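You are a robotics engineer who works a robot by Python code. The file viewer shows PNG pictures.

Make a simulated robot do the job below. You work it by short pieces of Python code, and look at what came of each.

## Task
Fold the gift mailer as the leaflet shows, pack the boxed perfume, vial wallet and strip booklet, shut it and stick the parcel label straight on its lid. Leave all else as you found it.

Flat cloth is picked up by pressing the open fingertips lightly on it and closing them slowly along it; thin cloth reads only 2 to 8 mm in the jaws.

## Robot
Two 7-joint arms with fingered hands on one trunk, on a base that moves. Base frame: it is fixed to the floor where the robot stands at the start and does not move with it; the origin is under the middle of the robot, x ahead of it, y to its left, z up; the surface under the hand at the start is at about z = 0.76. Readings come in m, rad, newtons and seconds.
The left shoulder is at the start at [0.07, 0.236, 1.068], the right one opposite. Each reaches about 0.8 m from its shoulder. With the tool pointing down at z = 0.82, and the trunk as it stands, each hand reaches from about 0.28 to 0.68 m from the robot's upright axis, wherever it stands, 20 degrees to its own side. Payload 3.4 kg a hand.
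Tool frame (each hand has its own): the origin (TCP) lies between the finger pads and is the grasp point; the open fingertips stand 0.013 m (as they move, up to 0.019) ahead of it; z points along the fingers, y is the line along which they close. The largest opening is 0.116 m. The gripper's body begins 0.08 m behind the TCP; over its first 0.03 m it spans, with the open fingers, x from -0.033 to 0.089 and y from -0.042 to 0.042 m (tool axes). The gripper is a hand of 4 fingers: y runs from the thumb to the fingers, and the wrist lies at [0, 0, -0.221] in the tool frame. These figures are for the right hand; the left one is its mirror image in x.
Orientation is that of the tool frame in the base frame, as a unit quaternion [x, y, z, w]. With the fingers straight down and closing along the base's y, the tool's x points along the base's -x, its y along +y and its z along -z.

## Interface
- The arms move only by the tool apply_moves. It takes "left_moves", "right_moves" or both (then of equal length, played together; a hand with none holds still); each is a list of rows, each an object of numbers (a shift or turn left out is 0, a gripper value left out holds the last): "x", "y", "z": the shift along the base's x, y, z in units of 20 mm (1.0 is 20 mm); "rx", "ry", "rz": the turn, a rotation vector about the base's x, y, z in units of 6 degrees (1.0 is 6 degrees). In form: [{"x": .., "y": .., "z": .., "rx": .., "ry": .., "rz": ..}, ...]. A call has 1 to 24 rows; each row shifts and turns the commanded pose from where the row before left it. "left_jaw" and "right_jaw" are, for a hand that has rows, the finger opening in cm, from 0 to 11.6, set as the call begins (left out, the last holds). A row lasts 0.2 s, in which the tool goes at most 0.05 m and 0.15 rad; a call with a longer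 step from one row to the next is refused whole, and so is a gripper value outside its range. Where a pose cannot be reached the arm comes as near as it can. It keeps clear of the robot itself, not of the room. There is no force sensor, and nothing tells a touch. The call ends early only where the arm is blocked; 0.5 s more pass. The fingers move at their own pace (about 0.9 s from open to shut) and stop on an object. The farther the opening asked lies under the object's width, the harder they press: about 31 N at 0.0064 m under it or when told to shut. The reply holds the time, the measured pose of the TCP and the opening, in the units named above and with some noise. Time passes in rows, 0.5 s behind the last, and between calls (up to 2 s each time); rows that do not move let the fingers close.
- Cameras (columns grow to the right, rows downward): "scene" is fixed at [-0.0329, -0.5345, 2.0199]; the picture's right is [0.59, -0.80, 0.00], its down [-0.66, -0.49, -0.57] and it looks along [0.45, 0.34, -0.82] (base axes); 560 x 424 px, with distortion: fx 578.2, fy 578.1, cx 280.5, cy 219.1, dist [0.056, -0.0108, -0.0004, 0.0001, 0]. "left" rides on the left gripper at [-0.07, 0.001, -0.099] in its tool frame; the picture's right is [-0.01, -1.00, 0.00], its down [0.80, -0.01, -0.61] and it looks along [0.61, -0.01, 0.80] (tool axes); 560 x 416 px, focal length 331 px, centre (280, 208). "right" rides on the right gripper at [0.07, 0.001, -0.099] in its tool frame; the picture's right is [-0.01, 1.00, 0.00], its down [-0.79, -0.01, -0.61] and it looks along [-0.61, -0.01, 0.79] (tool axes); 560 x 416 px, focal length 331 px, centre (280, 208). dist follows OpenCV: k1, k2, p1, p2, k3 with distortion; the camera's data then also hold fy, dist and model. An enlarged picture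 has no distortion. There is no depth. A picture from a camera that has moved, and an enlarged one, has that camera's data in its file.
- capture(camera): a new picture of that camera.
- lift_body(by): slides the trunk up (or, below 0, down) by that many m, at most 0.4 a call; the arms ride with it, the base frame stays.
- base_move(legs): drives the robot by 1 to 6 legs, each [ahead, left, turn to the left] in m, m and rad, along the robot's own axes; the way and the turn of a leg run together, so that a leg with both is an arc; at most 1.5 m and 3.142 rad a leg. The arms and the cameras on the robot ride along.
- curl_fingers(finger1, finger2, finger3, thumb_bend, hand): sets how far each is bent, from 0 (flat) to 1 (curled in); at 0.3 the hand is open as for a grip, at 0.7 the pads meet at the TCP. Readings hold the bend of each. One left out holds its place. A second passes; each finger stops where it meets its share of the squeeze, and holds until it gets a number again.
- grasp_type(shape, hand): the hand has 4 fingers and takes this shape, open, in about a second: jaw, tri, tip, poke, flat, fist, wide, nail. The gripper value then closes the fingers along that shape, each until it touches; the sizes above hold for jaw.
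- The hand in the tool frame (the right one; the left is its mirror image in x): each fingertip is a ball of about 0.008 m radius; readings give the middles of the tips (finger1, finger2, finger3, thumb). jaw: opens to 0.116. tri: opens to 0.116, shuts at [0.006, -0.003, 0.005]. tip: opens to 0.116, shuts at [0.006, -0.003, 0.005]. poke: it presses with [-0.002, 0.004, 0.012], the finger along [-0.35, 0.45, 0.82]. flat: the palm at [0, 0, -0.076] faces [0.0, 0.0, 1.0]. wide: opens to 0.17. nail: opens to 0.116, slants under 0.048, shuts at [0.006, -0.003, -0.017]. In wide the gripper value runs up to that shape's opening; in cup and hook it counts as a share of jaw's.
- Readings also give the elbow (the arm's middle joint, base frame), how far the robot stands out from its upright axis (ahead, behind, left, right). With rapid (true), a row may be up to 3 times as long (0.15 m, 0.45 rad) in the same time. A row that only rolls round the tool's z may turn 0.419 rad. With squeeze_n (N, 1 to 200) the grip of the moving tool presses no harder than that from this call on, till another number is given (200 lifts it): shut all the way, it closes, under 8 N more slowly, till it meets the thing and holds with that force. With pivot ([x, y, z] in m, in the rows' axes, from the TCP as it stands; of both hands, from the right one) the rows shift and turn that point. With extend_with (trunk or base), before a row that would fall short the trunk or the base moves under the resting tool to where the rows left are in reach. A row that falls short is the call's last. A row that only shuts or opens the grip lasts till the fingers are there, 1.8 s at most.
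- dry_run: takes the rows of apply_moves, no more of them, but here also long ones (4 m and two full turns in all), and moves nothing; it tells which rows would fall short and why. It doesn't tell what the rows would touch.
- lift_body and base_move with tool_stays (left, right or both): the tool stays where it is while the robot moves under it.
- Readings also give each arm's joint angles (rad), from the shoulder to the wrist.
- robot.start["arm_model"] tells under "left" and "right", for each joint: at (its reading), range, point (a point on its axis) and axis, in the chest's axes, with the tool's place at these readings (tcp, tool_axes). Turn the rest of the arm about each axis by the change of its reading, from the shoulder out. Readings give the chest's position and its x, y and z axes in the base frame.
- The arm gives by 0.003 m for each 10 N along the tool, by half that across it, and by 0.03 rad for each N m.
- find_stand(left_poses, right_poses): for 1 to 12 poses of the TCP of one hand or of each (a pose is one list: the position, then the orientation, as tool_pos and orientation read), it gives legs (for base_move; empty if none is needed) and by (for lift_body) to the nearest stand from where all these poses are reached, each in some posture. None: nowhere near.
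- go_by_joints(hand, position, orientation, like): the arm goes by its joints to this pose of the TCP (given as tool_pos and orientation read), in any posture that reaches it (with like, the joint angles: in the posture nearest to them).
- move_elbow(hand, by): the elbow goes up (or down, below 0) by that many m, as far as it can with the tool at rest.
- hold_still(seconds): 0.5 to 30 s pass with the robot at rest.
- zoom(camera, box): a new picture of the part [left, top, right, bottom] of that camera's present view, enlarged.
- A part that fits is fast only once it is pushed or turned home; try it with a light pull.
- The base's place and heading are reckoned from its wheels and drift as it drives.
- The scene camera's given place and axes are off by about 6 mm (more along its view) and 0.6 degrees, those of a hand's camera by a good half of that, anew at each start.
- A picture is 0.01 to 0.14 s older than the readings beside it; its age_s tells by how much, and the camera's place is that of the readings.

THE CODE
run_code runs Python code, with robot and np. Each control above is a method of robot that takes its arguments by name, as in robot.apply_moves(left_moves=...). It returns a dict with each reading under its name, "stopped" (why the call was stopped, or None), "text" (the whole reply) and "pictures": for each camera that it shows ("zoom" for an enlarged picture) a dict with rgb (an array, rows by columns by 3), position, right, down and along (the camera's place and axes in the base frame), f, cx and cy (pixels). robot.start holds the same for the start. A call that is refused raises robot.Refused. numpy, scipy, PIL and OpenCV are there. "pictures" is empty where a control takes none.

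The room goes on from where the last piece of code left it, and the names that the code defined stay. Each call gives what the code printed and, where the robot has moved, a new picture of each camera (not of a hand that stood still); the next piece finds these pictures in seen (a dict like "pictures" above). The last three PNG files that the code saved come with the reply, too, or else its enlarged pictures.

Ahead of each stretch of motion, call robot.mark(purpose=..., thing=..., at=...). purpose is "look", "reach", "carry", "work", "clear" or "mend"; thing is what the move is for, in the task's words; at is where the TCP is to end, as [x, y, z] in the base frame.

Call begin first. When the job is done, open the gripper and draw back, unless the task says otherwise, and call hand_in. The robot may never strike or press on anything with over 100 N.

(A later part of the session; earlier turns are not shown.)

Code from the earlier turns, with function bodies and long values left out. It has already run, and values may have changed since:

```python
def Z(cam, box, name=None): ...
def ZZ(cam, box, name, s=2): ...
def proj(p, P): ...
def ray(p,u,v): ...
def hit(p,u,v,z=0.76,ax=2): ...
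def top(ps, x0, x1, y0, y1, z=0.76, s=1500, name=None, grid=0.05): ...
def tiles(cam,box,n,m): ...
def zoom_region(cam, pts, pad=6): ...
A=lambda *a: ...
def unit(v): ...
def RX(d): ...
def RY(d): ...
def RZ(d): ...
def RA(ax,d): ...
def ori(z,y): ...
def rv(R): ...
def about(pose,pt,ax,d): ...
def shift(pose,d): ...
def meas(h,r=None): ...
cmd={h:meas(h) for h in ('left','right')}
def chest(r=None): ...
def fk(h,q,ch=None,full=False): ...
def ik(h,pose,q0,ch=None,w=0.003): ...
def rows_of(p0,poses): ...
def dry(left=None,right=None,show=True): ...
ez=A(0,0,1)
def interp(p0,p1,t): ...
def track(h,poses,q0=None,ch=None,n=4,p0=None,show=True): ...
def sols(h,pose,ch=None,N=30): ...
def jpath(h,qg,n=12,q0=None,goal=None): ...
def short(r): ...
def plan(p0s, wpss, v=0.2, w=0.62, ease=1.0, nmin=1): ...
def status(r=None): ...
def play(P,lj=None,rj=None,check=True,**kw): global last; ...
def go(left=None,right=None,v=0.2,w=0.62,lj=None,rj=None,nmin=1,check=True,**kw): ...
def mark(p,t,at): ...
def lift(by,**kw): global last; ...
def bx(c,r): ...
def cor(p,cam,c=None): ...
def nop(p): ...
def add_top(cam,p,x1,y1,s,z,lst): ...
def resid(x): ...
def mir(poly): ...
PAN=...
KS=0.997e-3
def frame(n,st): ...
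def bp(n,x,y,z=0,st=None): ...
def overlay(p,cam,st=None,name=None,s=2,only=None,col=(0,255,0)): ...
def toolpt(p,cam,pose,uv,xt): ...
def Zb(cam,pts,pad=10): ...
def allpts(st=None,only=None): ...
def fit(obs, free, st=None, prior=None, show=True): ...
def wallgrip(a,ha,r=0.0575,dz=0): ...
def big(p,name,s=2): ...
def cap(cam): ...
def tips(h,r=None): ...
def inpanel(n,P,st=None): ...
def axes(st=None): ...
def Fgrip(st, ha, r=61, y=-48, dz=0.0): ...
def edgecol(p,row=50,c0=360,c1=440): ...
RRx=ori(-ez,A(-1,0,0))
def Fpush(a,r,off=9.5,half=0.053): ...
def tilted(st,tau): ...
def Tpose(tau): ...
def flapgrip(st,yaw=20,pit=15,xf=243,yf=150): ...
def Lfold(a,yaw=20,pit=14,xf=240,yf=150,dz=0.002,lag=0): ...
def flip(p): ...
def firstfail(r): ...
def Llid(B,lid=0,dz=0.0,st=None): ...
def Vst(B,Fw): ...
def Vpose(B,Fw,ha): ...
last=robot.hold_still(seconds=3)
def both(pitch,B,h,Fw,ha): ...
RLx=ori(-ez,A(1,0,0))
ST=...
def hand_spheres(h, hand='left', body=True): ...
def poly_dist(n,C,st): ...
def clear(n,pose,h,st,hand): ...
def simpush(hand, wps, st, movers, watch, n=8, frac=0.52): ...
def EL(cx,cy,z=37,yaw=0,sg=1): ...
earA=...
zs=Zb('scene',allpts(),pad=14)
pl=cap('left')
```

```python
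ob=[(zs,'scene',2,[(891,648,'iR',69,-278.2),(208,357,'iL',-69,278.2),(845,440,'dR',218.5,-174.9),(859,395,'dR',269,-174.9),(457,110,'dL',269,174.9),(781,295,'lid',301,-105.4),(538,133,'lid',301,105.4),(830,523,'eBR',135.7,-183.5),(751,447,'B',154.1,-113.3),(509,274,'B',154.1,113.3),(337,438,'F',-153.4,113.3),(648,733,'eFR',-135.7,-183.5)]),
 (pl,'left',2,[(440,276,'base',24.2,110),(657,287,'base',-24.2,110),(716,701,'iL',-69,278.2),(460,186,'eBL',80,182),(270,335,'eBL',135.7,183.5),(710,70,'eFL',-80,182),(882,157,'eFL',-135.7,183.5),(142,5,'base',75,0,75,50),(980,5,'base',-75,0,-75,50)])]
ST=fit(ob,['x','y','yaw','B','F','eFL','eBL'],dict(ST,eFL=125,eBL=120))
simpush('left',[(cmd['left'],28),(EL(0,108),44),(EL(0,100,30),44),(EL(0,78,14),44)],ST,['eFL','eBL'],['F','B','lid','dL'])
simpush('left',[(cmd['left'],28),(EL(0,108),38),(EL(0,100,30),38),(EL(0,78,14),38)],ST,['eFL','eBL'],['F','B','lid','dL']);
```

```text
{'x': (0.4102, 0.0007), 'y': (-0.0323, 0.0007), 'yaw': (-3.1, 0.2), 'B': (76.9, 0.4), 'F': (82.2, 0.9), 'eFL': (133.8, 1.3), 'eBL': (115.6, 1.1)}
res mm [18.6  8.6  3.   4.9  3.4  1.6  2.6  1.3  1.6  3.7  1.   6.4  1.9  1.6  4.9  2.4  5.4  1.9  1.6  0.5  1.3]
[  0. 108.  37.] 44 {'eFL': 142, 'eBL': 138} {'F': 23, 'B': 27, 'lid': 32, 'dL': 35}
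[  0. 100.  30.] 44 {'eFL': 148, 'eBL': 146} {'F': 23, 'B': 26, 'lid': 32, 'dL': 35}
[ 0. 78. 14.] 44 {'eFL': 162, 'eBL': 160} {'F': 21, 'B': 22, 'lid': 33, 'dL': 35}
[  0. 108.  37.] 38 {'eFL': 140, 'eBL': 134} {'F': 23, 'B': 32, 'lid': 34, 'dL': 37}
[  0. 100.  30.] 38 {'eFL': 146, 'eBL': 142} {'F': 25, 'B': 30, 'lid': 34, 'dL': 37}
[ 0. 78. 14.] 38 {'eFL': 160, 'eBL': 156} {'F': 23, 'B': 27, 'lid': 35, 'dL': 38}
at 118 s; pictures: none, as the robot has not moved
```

```python
mark('work','fold left ears in',EL(0,88,14.5)[0])
go(left=[EL(0,102,34),EL(0,89,22),EL(0,88,9.5)],v=0.045,lj=6.8)
status(); print(last['left_fingertips'])
def ER(cx,cy,z=37,yaw=0): return EL(cx,cy,z,yaw,sg=-1)
mark('reach','gift mailer right ears',ER(-58,215,60)[0])
go(right=[cmd['right']],rj=4,nmin=1)
r0_=cmd['right']
go(right=[(r0_[0]+A(-0.008,0,0.085),r0_[1]),ER(-72,130,112),ER(-62,215,100)],v=0.16,rj=9)
status()
zs=big(Zb('scene',allpts(),pad=20),'a.png'); pl=big(cap('left'),'b.png'); pr=big(cap('right'),'c.png')
```

```text
left [0.4164 0.0533 0.7757] err mm [ 1.5 -2.   5.7] deg [ 0.   0.2 -0.3] w 0.0507 q [ 0.97  0.45 -1.22  1.82 -2.08  1.74 -1.97] elb [0.29 0.33 0.96]
right [ 0.3314 -0.0786  0.7837] err mm [-1.7 -0.4  0.2] deg [-0.1 -0.1  0.2] w 0.0011 q [ 1.27  0.67 -1.65  2.28  1.1  -1.53 -1.53] elb [ 0.29 -0.38  1.03]
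stopped None t 120.4 chest [0.0018, -0.0001, 1.0982] base [-0.0016, -0.0011, -0.0]
[[-0.0188, 0.0319, 0.0042], [0.0193, 0.0311, 0.0036], [0.0191, -0.032, 0.0038], [-0.0181, -0.0349, 0.0049]]
left [0.4164 0.0532 0.7753] err mm [ 1.5 -2.1  5.3] deg [-0.  -0.2 -0.3] w 0.0611 q [ 0.96  0.44 -1.23  1.81 -2.09  1.74 -1.97] elb [0.29 0.33 0.96]
right [ 0.3347 -0.2433  0.8623] err mm [-2.3 -0.3  2.1] deg [ 0.5 -0.2  0.2] w 0.0889 q [ 1.33  1.33 -1.39  2.4   1.49 -1.57 -2.03] elb [ 0.16 -0.49  1.09]
stopped None t 124.9 chest [0.0004, -0.0013, 1.1005] base [-0.0016, -0.0011, -0.0]
at 125 s; pictures: scene, right, left, a.png, b.png, c.png
```

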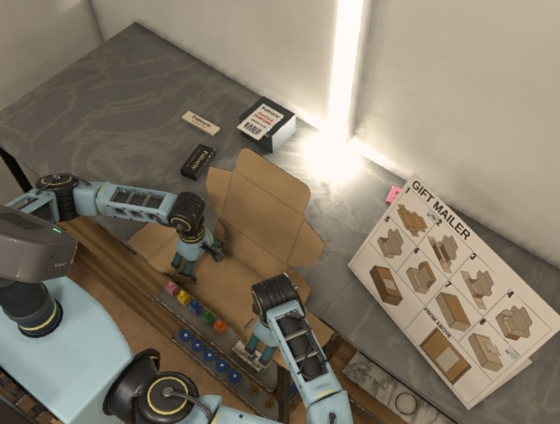

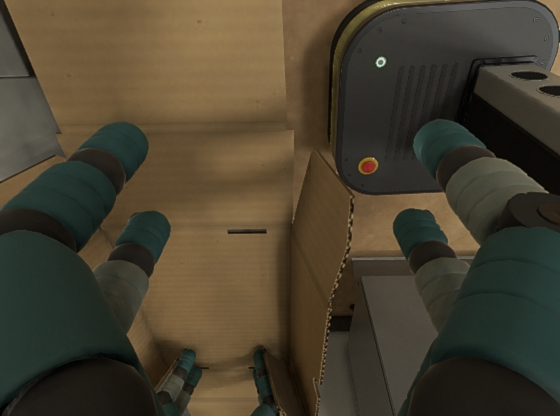

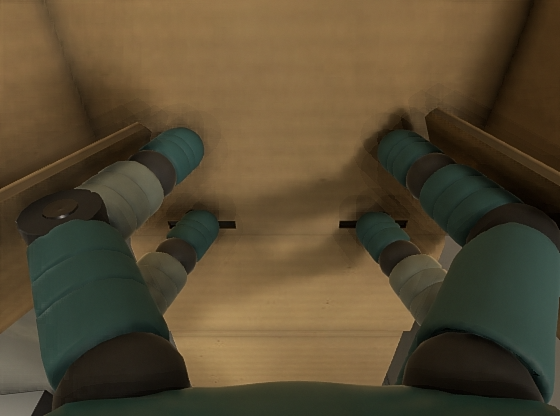

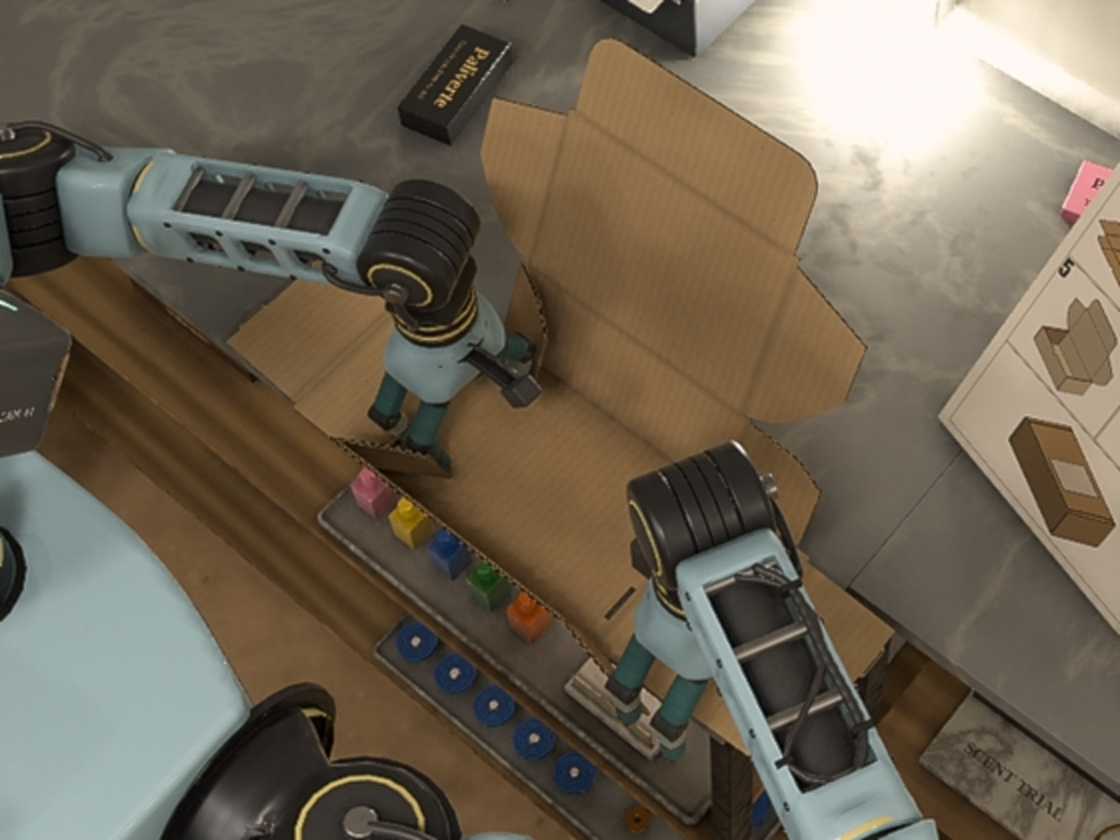

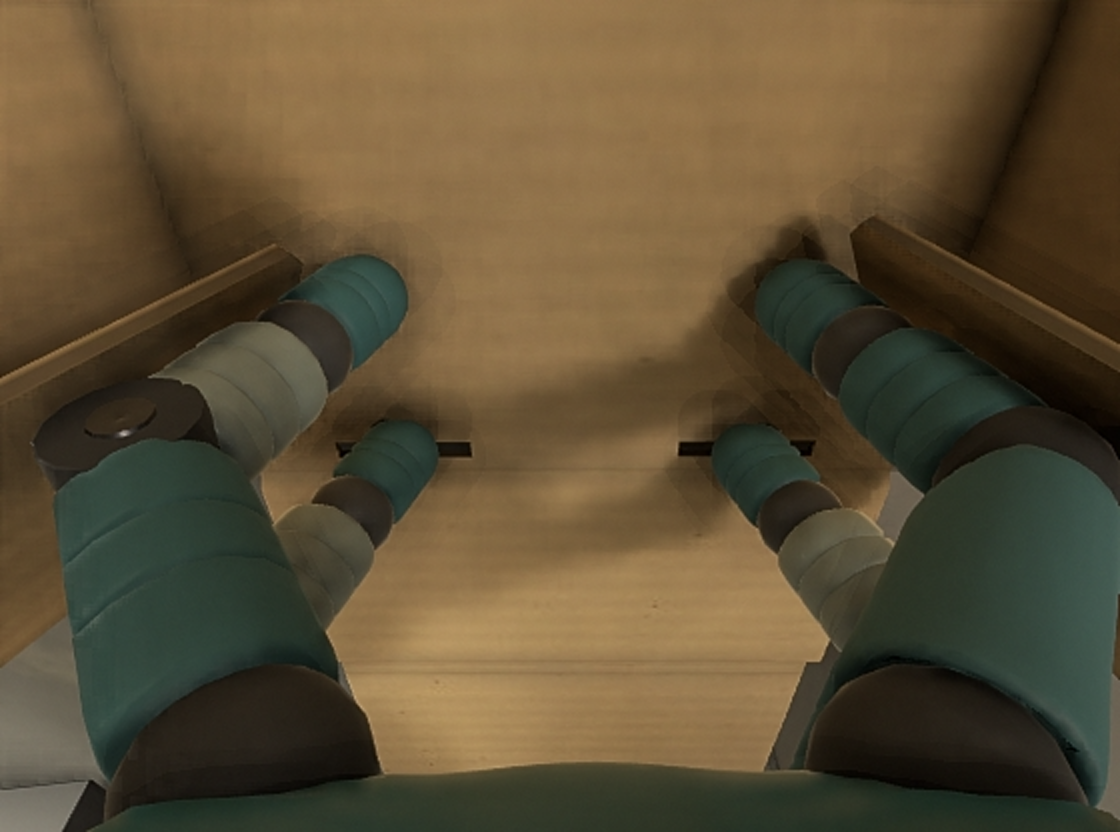

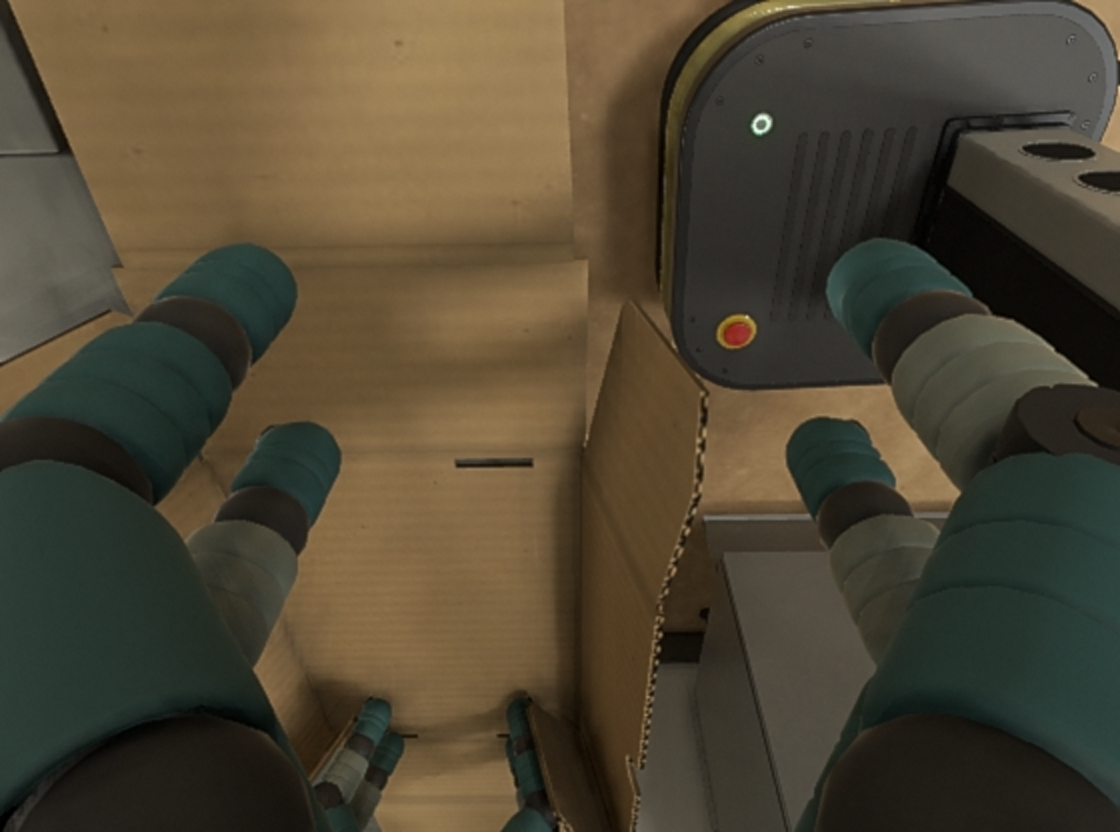

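```python
ob=[(zs,'scene',2,[(894,632,'iR',69,-278.2),(227,343,'iL',-69,278.2),(847,399,'dR',218.5,-174.9),(865,348,'dR',269,-174.9),(494,99,'dL',269,174.9),(799,257,'lid',301,-105.4),(573,110,'lid',301,105.4),(821,492,'eBR',135.7,-183.5),(749,420,'B',154.1,-113.3),(524,262,'B',154.1,113.3),(333,439,'F',-153.4,113.3),(607,618,'base',-55,-110),(294,406,'oL',-76,195.5)]),
 (pl,'left',2,[(471,449,'base',24.2,110),(679,449,'base',-24.2,110),(337,449,'base',55,110),(812,447,'base',-55,110),(821,661,'oL',-76,195.5),(290,255,'eBL',80,182),(865,227,'eFL',-80,182),(90,5,'base',75,0,75,50),(1068,5,'base',-75,0,-75,50)]),
 (pr,'right',2,[(455,464,'base',-24.2,-110),(533,463,'base',-55,-110),(587,261,'oR',-76,-195.5),(113,266,'oR',76,-195.5),(704,391,'eFR',-135.7,-183.5),(632,301,'eFR',-80,-182),(642,768,'F',-153.4,-12),(660,610,'F',-153.4,-113.3)])]
ST=fit(ob,['x','y','yaw','B','F','eFL','eBL','eFR','eBR','lid'],dict(ST,eFL=150,eBL=150,B=66,F=70))
overlay(zs,'scene',name='a.png'); overlay(pl,'left',name='b.png'); overlay(pr,'right',name='c.png');
```

```text
{'x': (0.4111, 0.0004), 'y': (-0.0327, 0.0004), 'yaw': (-2.4, 0.1), 'B': (66.9, 1.0), 'F': (75.8, 0.7), 'eFL': (152.9, 1.2), 'eBL': (149.8, 1.2), 'eFR': (-11.1, 1.0), 'eBR': (-0.9, 1.7), 'lid': (-1.6, 1.6)}
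res mm [1.6 0.5 2.6 1.2 2.9 0.1 3.5 1.1 0.7 3.7 4.9 0.9 0.8 0.4 0.2 0.5 0.4 1.  0.5 0.4 1.5 1.5 4.5 4.3 3.5 3.2 1.8 2.  2.4 1. ]
at 125 s; pictures: a.png, b.png, c.png
```

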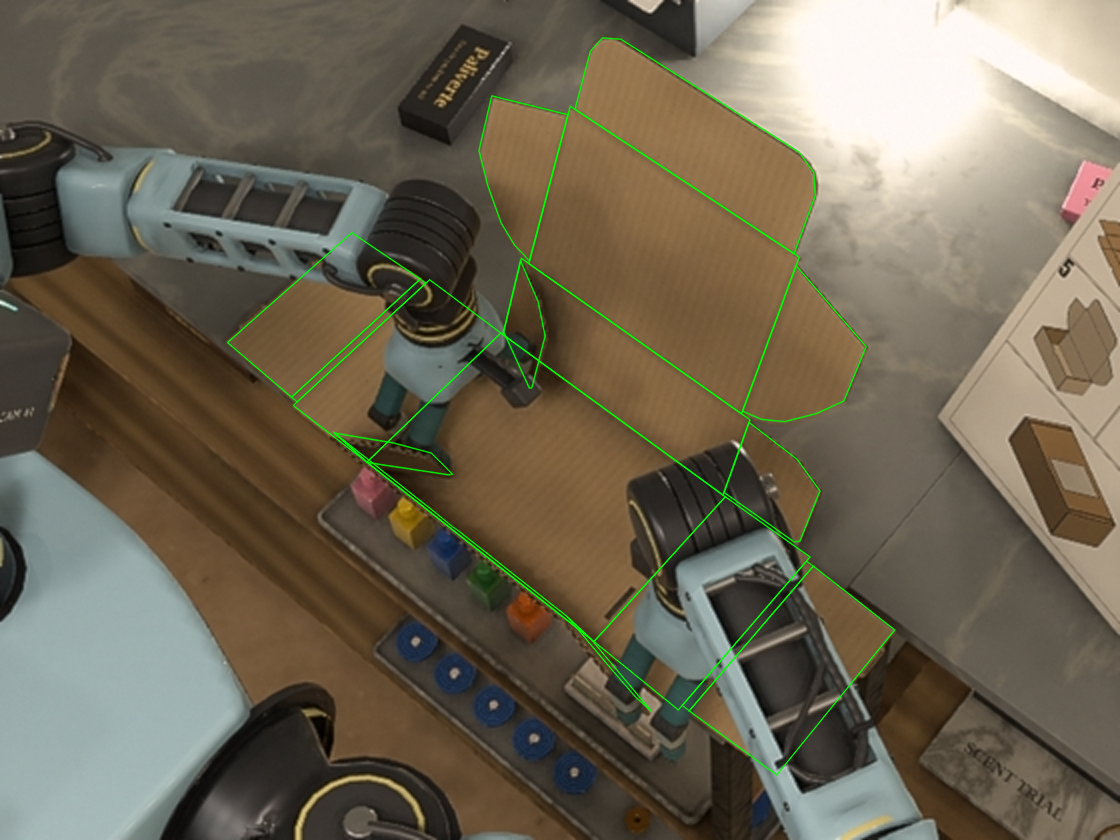

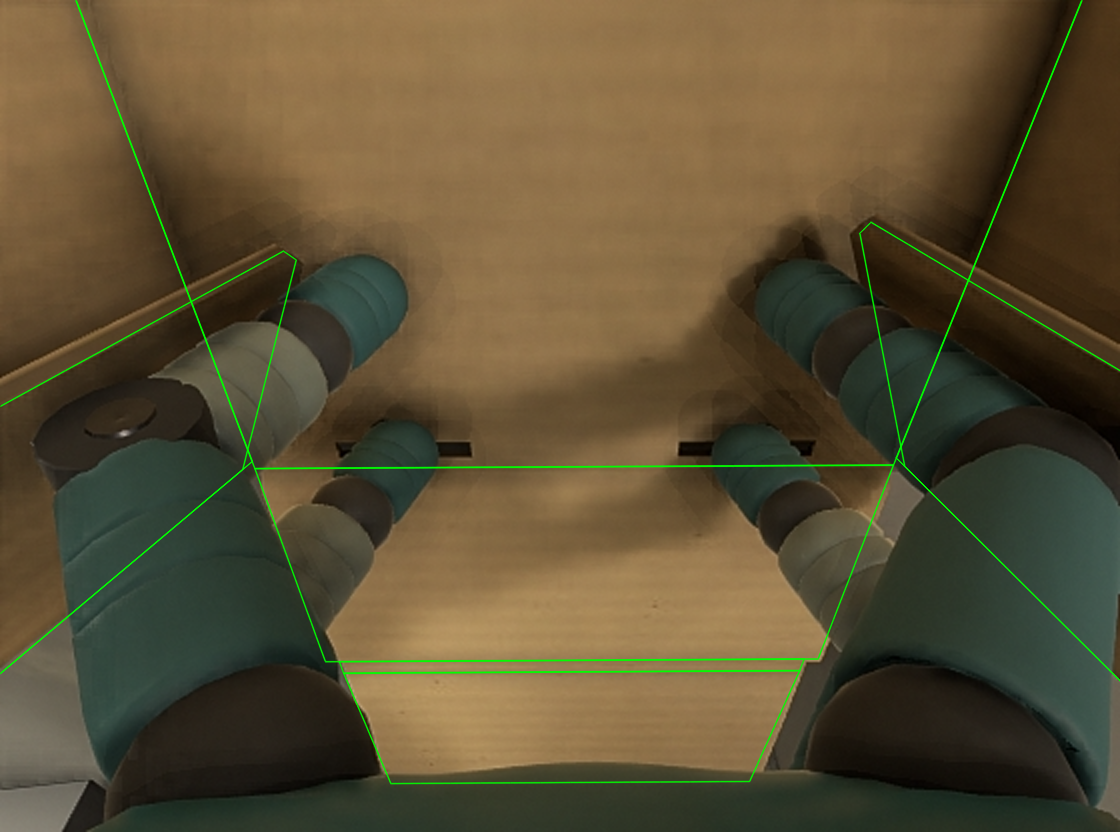

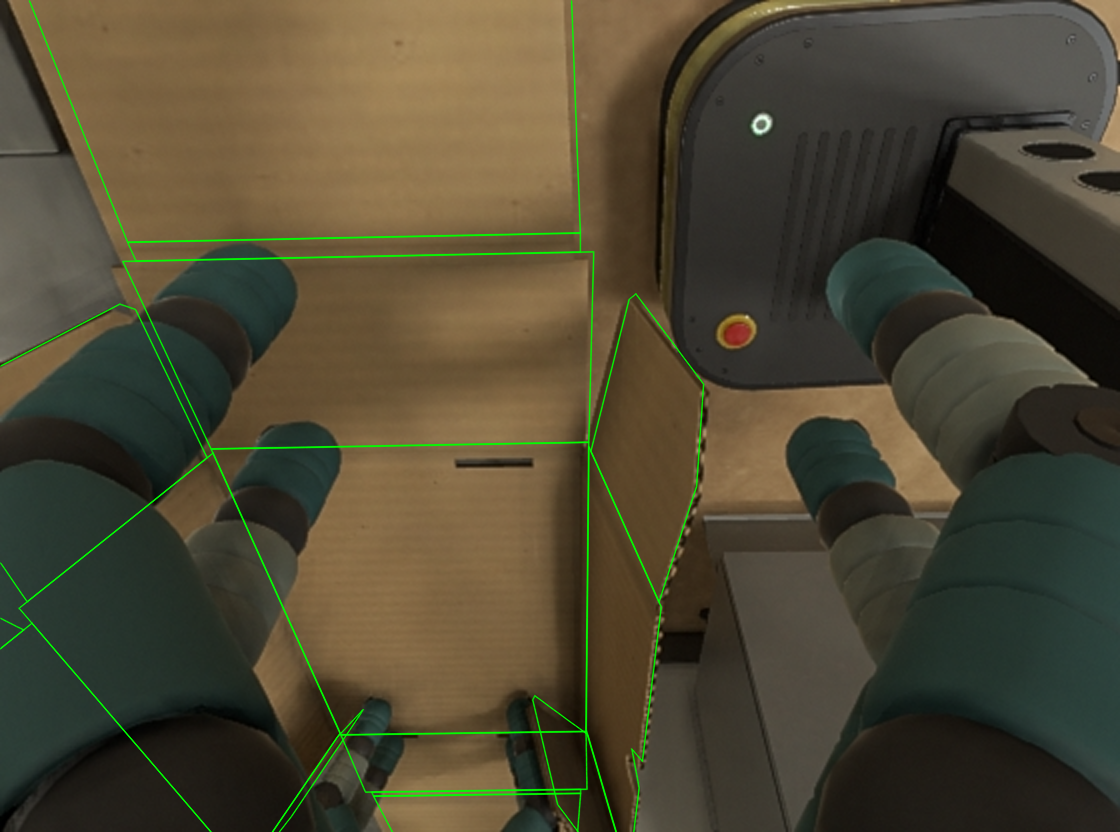

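```python
def ER(cx,cy,z=37,yaw=0): return shift(EL(cx,cy,z,yaw,sg=-1),(0.002,0.002,-0.001))
earB=[(ER(-62,215,100),53),(ER(-62,200,55),66),(ER(-60,187),66),(ER(-36,186),66),(ER(-30,183),36),(ER(-14,175),34),(ER(-2,155),34),(ER(2,134),34),(ER(0,180),34),
      (ER(4,216),66),(ER(58,218),66),(ER(60,191),66),(ER(28,188),66),(ER(20,185),34),(ER(4,176),32),(ER(0,155),32),(ER(0,114),32),(ER(0,96,25),42)]
simpush('right',earB,ST,['eFR','eBR'],['F','B','lid','dR'])
mark('work','fold right ears in',ER(0,100)[0])
ok=go(right=[ER(-62,200,55),ER(-60,187),ER(-36,186)],v=[0.1,0.07,0.06],rj=11.6)
ok=ok and go(right=[ER(-14,175),ER(-2,155),ER(2,134),ER(0,180)],v=[0.055,0.055,0.055,0.09],rj=5.2)
ok=ok and go(right=[ER(4,216),ER(58,218),ER(60,191),ER(28,188)],v=[0.1,0.1,0.07,0.06],rj=11.6)
status(); big(cap('right'),'a.png');
```

```text
[ -60.1 -197.9   54. ] 66 {'eFR': -11, 'eBR': -1} {'F': 58, 'B': 95, 'lid': 116, 'dR': 109}
[ -58.1 -184.9   36. ] 66 {'eFR': -11, 'eBR': -1} {'F': 41, 'B': 80, 'lid': 109, 'dR': 106}
[ -34.1 -183.9   36. ] 66 {'eFR': 21, 'eBR': -1} {'F': 39, 'B': 63, 'lid': 89, 'dR': 83}
[ -28.1 -180.9   36. ] 36 {'eFR': 41, 'eBR': -1} {'F': 38, 'B': 65, 'lid': 90, 'dR': 84}
[ -12.1 -172.9   36. ] 34 {'eFR': 59, 'eBR': -1} {'F': 39, 'B': 63, 'lid': 75, 'dR': 69}
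[  -0.1 -152.9   36. ] 34 {'eFR': 83, 'eBR': -1} {'F': 38, 'B': 44, 'lid': 55, 'dR': 53}
[   3.9 -131.9   36. ] 34 {'eFR': 107, 'eBR': -1} {'F': 37, 'B': 36, 'lid': 45, 'dR': 46}
[   1.9 -177.9   36. ] 34 {'eFR': 61, 'eBR': -1} {'F': 38, 'B': 37, 'lid': 46, 'dR': 47}
[   5.9 -213.9   36. ] 66 {'eFR': 57, 'eBR': -1} {'F': 56, 'B': 57, 'lid': 69, 'dR': 58}
[  59.9 -215.9   36. ] 66 {'eFR': 57, 'eBR': -1} {'F': 77, 'B': 70, 'lid': 78, 'dR': 32}
[  61.9 -188.9   36. ] 66 {'eFR': 57, 'eBR': -1} {'F': 85, 'B': 44, 'lid': 51, 'dR': 12}
[  29.9 -185.9   36. ] 66 {'eFR': 57, 'eBR': 35} {'F': 60, 'B': 42, 'lid': 50, 'dR': 13}
[  21.9 -182.9   36. ] 34 {'eFR': 57, 'eBR': 51} {'F': 62, 'B': 43, 'lid': 52, 'dR': 30}
[   5.9 -173.9   36. ] 32 {'eFR': 65, 'eBR': 65} {'F': 55, 'B': 49, 'lid': 58, 'dR': 44}
[   1.9 -152.9   36. ] 32 {'eFR': 83, 'eBR': 85} {'F': 41, 'B': 44, 'lid': 53, 'dR': 51}
[   1.9 -111.9   36. ] 32 {'eFR': 127, 'eBR': 125} {'F': 37, 'B': 40, 'lid': 47, 'dR': 48}
[  1.9 -93.9  24. ] 42 {'eFR': 147, 'eBR': 149} {'F': 28, 'B': 26, 'lid': 45, 'dR': 47}
left [0.4162 0.0533 0.7753] err mm [ 1.3 -2.   5.3] deg [ 0.1 -0.2 -0.5] w 0.0619 q [ 0.96  0.45 -1.23  1.82 -2.09  1.74 -1.97] elb [0.29 0.33 0.96]
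right [ 0.4332 -0.2203  0.7978] err mm [ 0.2 -1.1  1.4] deg [0.2 0.1 0. ] w 0.1155 q [ 1.27  1.   -1.48  1.95  1.36 -1.48 -2.14] elb [ 0.24 -0.45  1.05]
stopped None t 132.6 chest [0.0018, -0.0013, 1.0991] base [-0.0016, -0.0011, -0.0]
at 133 s; pictures: scene, right, a.png
```

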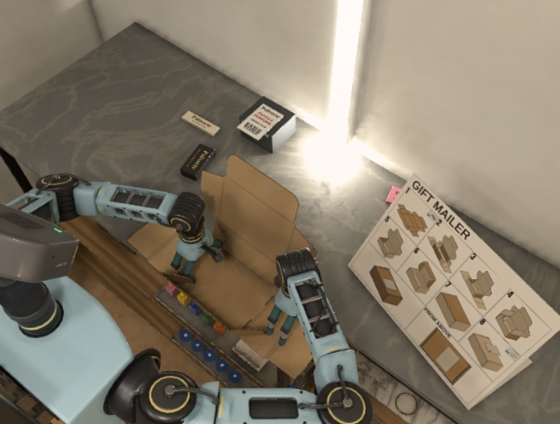

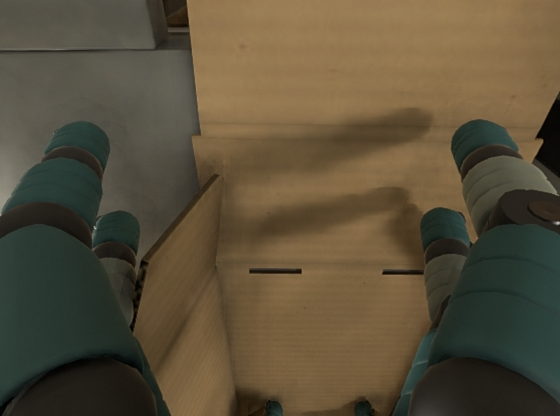

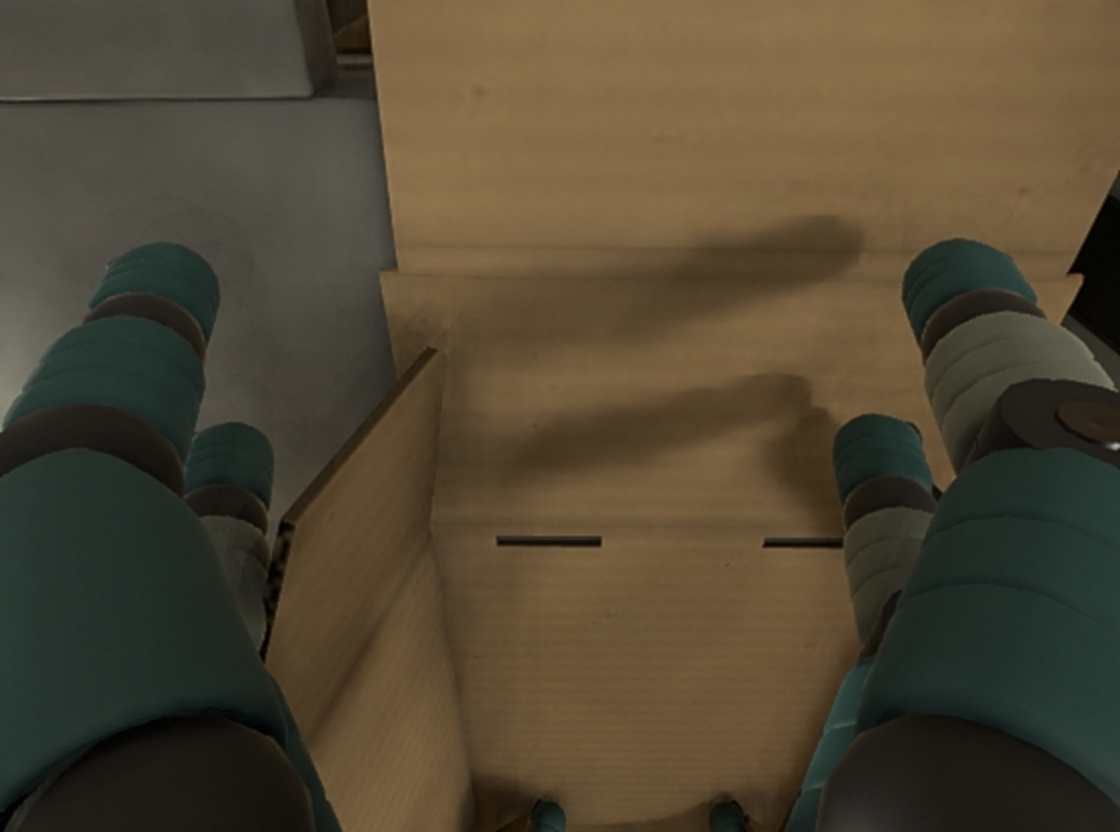

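```python
z1=big(Zb('scene',[bp('base',-110,-90,0),bp('base',-110,-230,80),bp('base',40,-230,0),bp('base',40,-90,80)],pad=8),'a.png')
overlay(z1,'scene',dict(ST,eFR=45,F=78,eBR=15,B=76),name='b.png',only=['eFR','F','eBR'])
print([inpanel('base',t) for t in tips('right')])
```

```text
[array([ -36.2, -206.5,   31.8]), array([ -32.4, -167.9,   31.8]), array([  97.9, -167.4,   34. ]), array([  96.7, -206.3,   32.1])]
at 133 s; pictures: a.png, b.png
```

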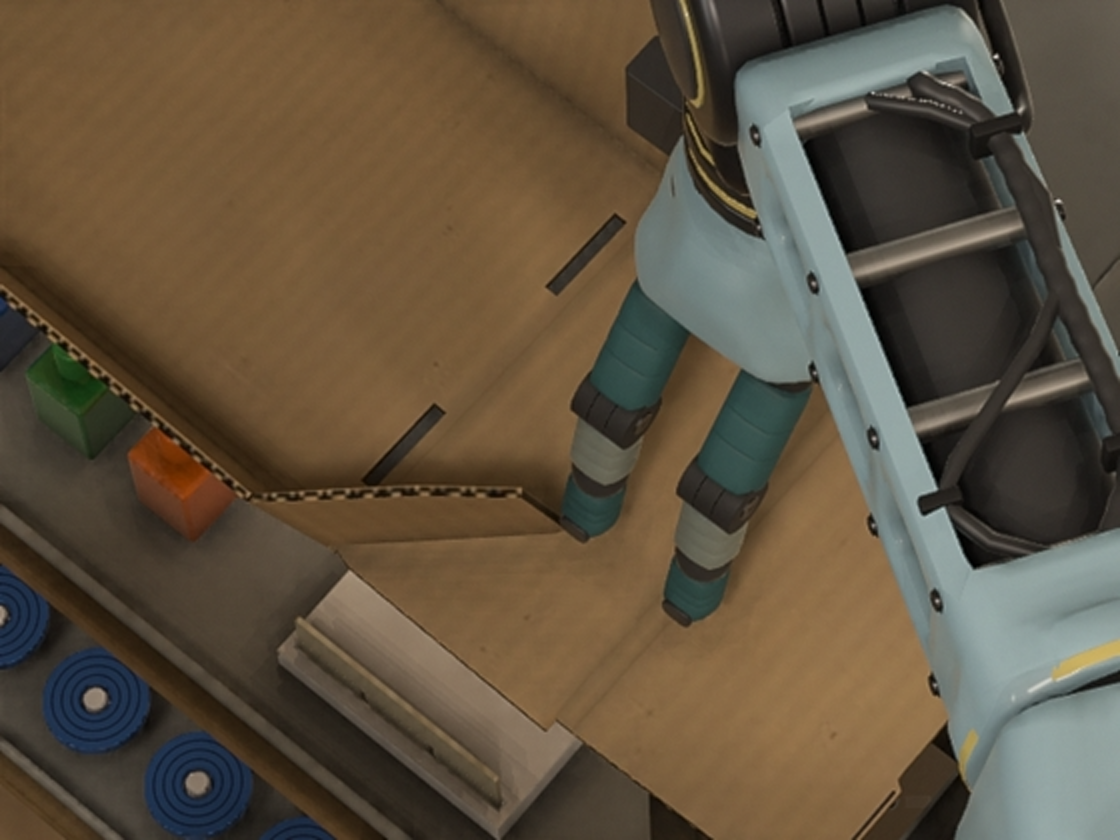

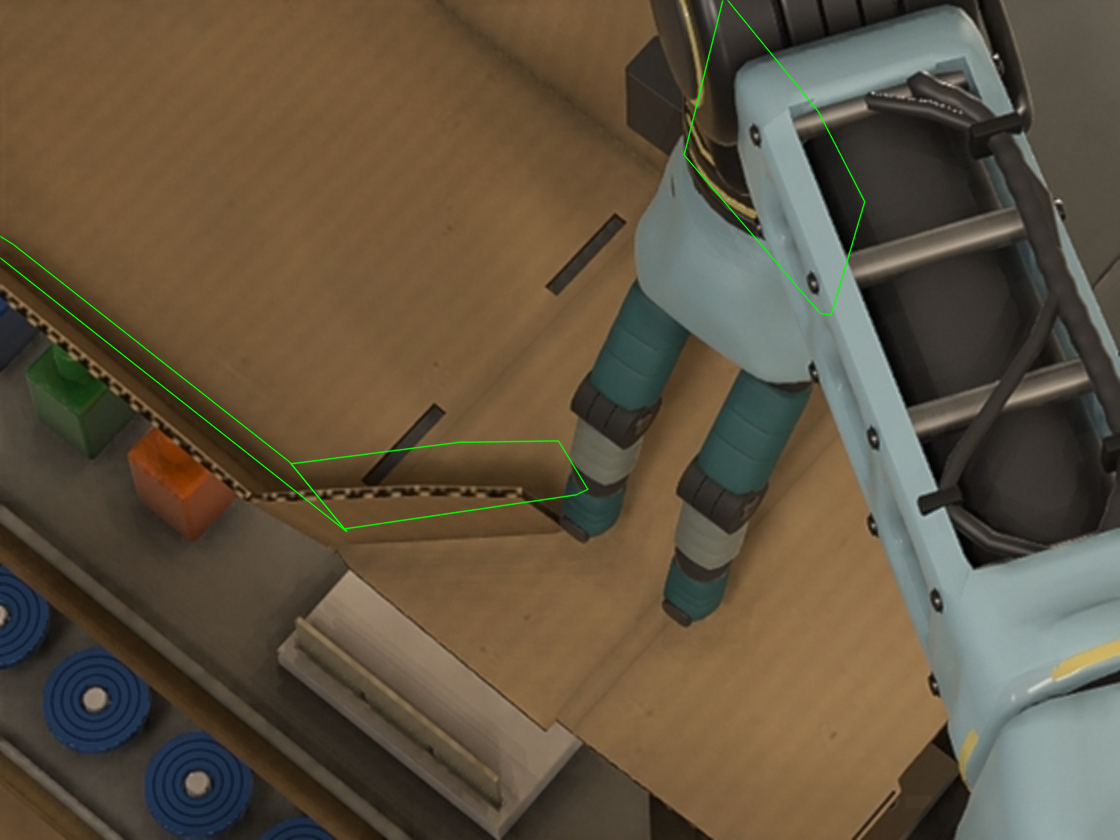

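```python
st=dict(ST,eFR=38,F=75,eBR=15,B=76)
w=[(ER(31,189,37,-2),66),(ER(31,195,37,-8),66),(ER(9,191,37,-10),66),(ER(3,177),66),(ER(1,172),40),(ER(0,155),32),(ER(0,114),32),(ER(0,96,25),42)]
simpush('right',w,st,['eFR','eBR'],['F','B','lid','dR'])
mark('work','fold right ears in',ER(0,100)[0])
ok=go(right=[ER(31,195,37,-8),ER(9,191,37,-10),ER(3,177)],v=0.05,w=0.35)
print([inpanel('base',t) for t in tips('right')])
z1=big(Zb('scene',[bp('base',-110,-90,0),bp('base',-110,-230,80),bp('base',40,-230,0),bp('base',40,-90,80)],pad=8),'a.png'); big(cap('right'),'b.png');
```

```text
[  32.9 -192.9   36. ] 66 {'eFR': 38, 'eBR': 23} {'F': 65, 'B': 40, 'lid': 48, 'dR': 19}
[  10.9 -188.9   36. ] 66 {'eFR': 40, 'eBR': 47} {'F': 63, 'B': 36, 'lid': 48, 'dR': 22}
[   4.9 -174.9   36. ] 66 {'eFR': 60, 'eBR': 55} {'F': 38, 'B': 34, 'lid': 48, 'dR': 32}
[   2.9 -169.9   36. ] 40 {'eFR': 68, 'eBR': 65} {'F': 38, 'B': 34, 'lid': 48, 'dR': 33}
[   1.9 -152.9   36. ] 32 {'eFR': 84, 'eBR': 83} {'F': 41, 'B': 37, 'lid': 43, 'dR': 40}
[   1.9 -111.9   36. ] 32 {'eFR': 126, 'eBR': 131} {'F': 37, 'B': 33, 'lid': 35, 'dR': 36}
[  1.9 -93.9  24. ] 42 {'eFR': 146, 'eBR': 151} {'F': 29, 'B': 25, 'lid': 34, 'dR': 36}
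[array([ -63.4, -196.3,   31.4]), array([ -63. , -158.9,   33. ]), array([  68.2, -157.5,   32.4]), array([  69.5, -195.5,   32. ])]
at 135 s; pictures: scene, right, a.png, b.png
```

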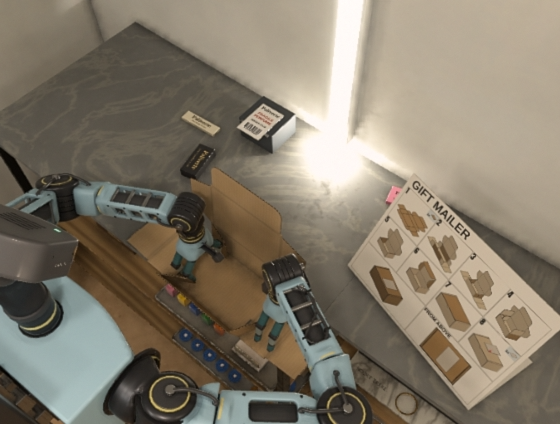

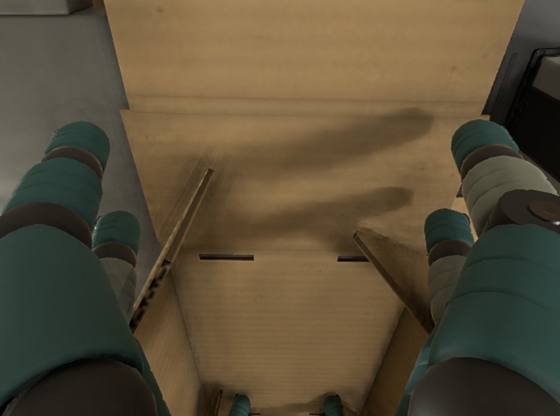

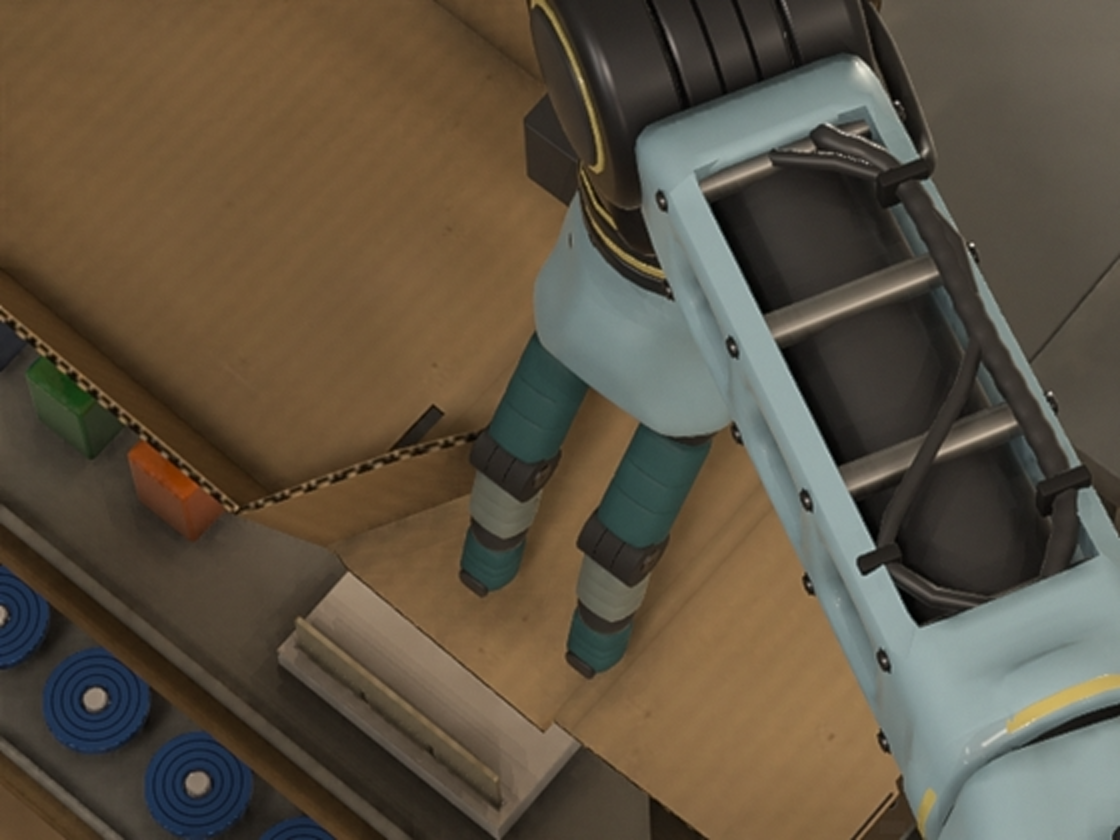

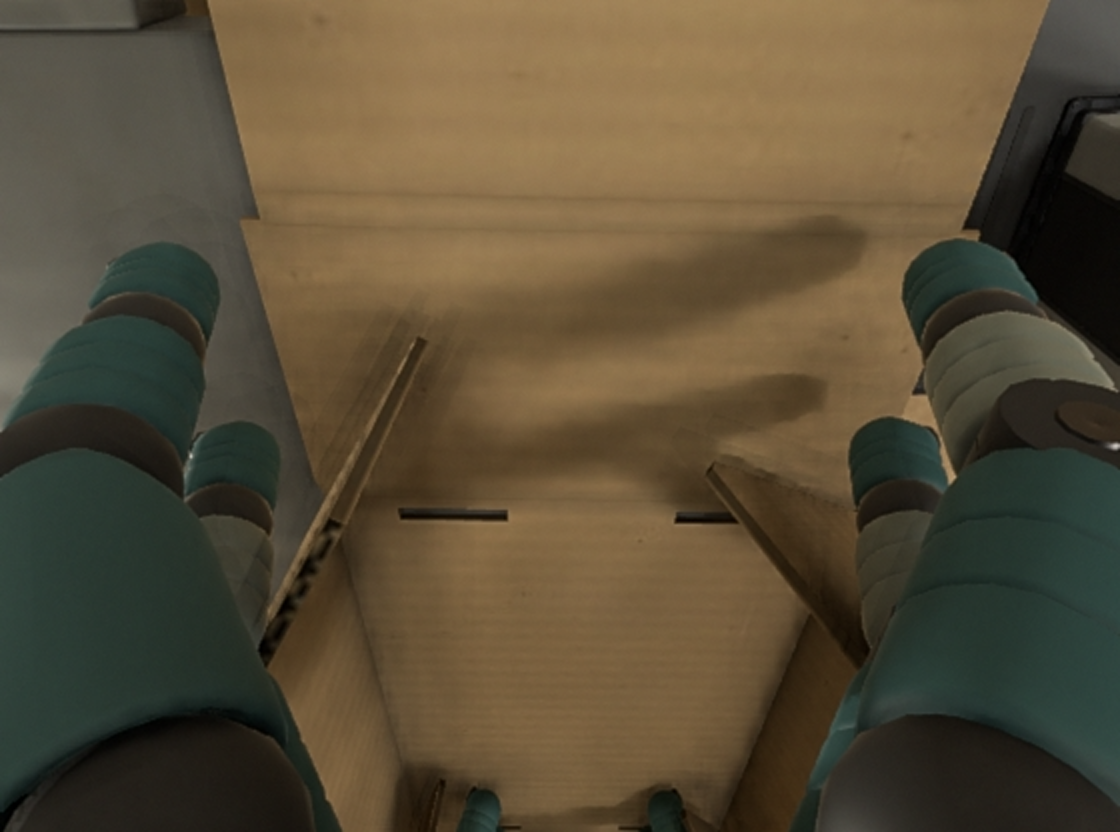

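```python
ok=go(right=[ER(0,160),ER(0,116)],v=0.055,rj=4.8)
ok=ok and go(right=[ER(0,102,33),ER(0,90,20)],v=0.045,rj=7.0)
last=robot.hold_still(seconds=2)
status(); print([inpanel('base',t) for t in tips('right')])
pA=big(cap('right'),'b.png')
RRy=ori(-ez,A(0,1,0))   # hand down, closing along y (right: camera toward the robot)
mark('clear','gift mailer right ears',ER(0,250,70)[0])
ok=ok and go(right=[ER(0,120,34),ER(0,190,45),(ER(-5,260,70)[0],RZ(-25)@ER(0,0)[1])],v=[0.08,0.12,0.14])
status()
zs=big(Zb('scene',allpts(),pad=20),'a.png'); pr=big(cap('right'),'c.png')
```

```text
left [0.4165 0.0534 0.7753] err mm [ 1.6 -1.9  5.3] deg [ 0.2 -0.2 -0.3] w 0.0632 q [ 0.97  0.44 -1.23  1.82 -2.09  1.74 -1.97] elb [0.29 0.33 0.96]
right [ 0.4073 -0.1201  0.7795] err mm [-2.   0.2  0.1] deg [0.2 0.2 0. ] w 0.0694 q [ 1.25  0.73 -1.53  1.96  1.29 -1.5  -1.87] elb [ 0.28 -0.4   1.03]
stopped None t 141.0 chest [0.0007, -0.0004, 1.0996] base [-0.0016, -0.0011, -0.0]
[array([ -43.5, -106.7,   14.4]), array([-42.9, -68.6,  15.2]), array([ 42.8, -68.8,  14.4]), array([  42.3, -106.4,   14.5])]
left [0.4165 0.0534 0.7753] err mm [ 1.6 -1.9  5.3] deg [ 0.2 -0.2 -0.3] w 0.0632 q [ 0.97  0.44 -1.23  1.81 -2.09  1.74 -1.97] elb [0.29 0.33 0.96]
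right [ 0.3963 -0.2894  0.8296] err mm [-0.8  0.1  0.3] deg [0.5 0.  0.1] w 0.0695 q [ 1.26  1.3  -1.4   2.12  1.44 -1.5  -1.85] elb [ 0.16 -0.49  1.07]
stopped None t 143.4 chest [0.0002, -0.0008, 1.0996] base [-0.0016, -0.0011, -0.0]
at 143 s; pictures: scene, right, b.png, a.png, c.png
```

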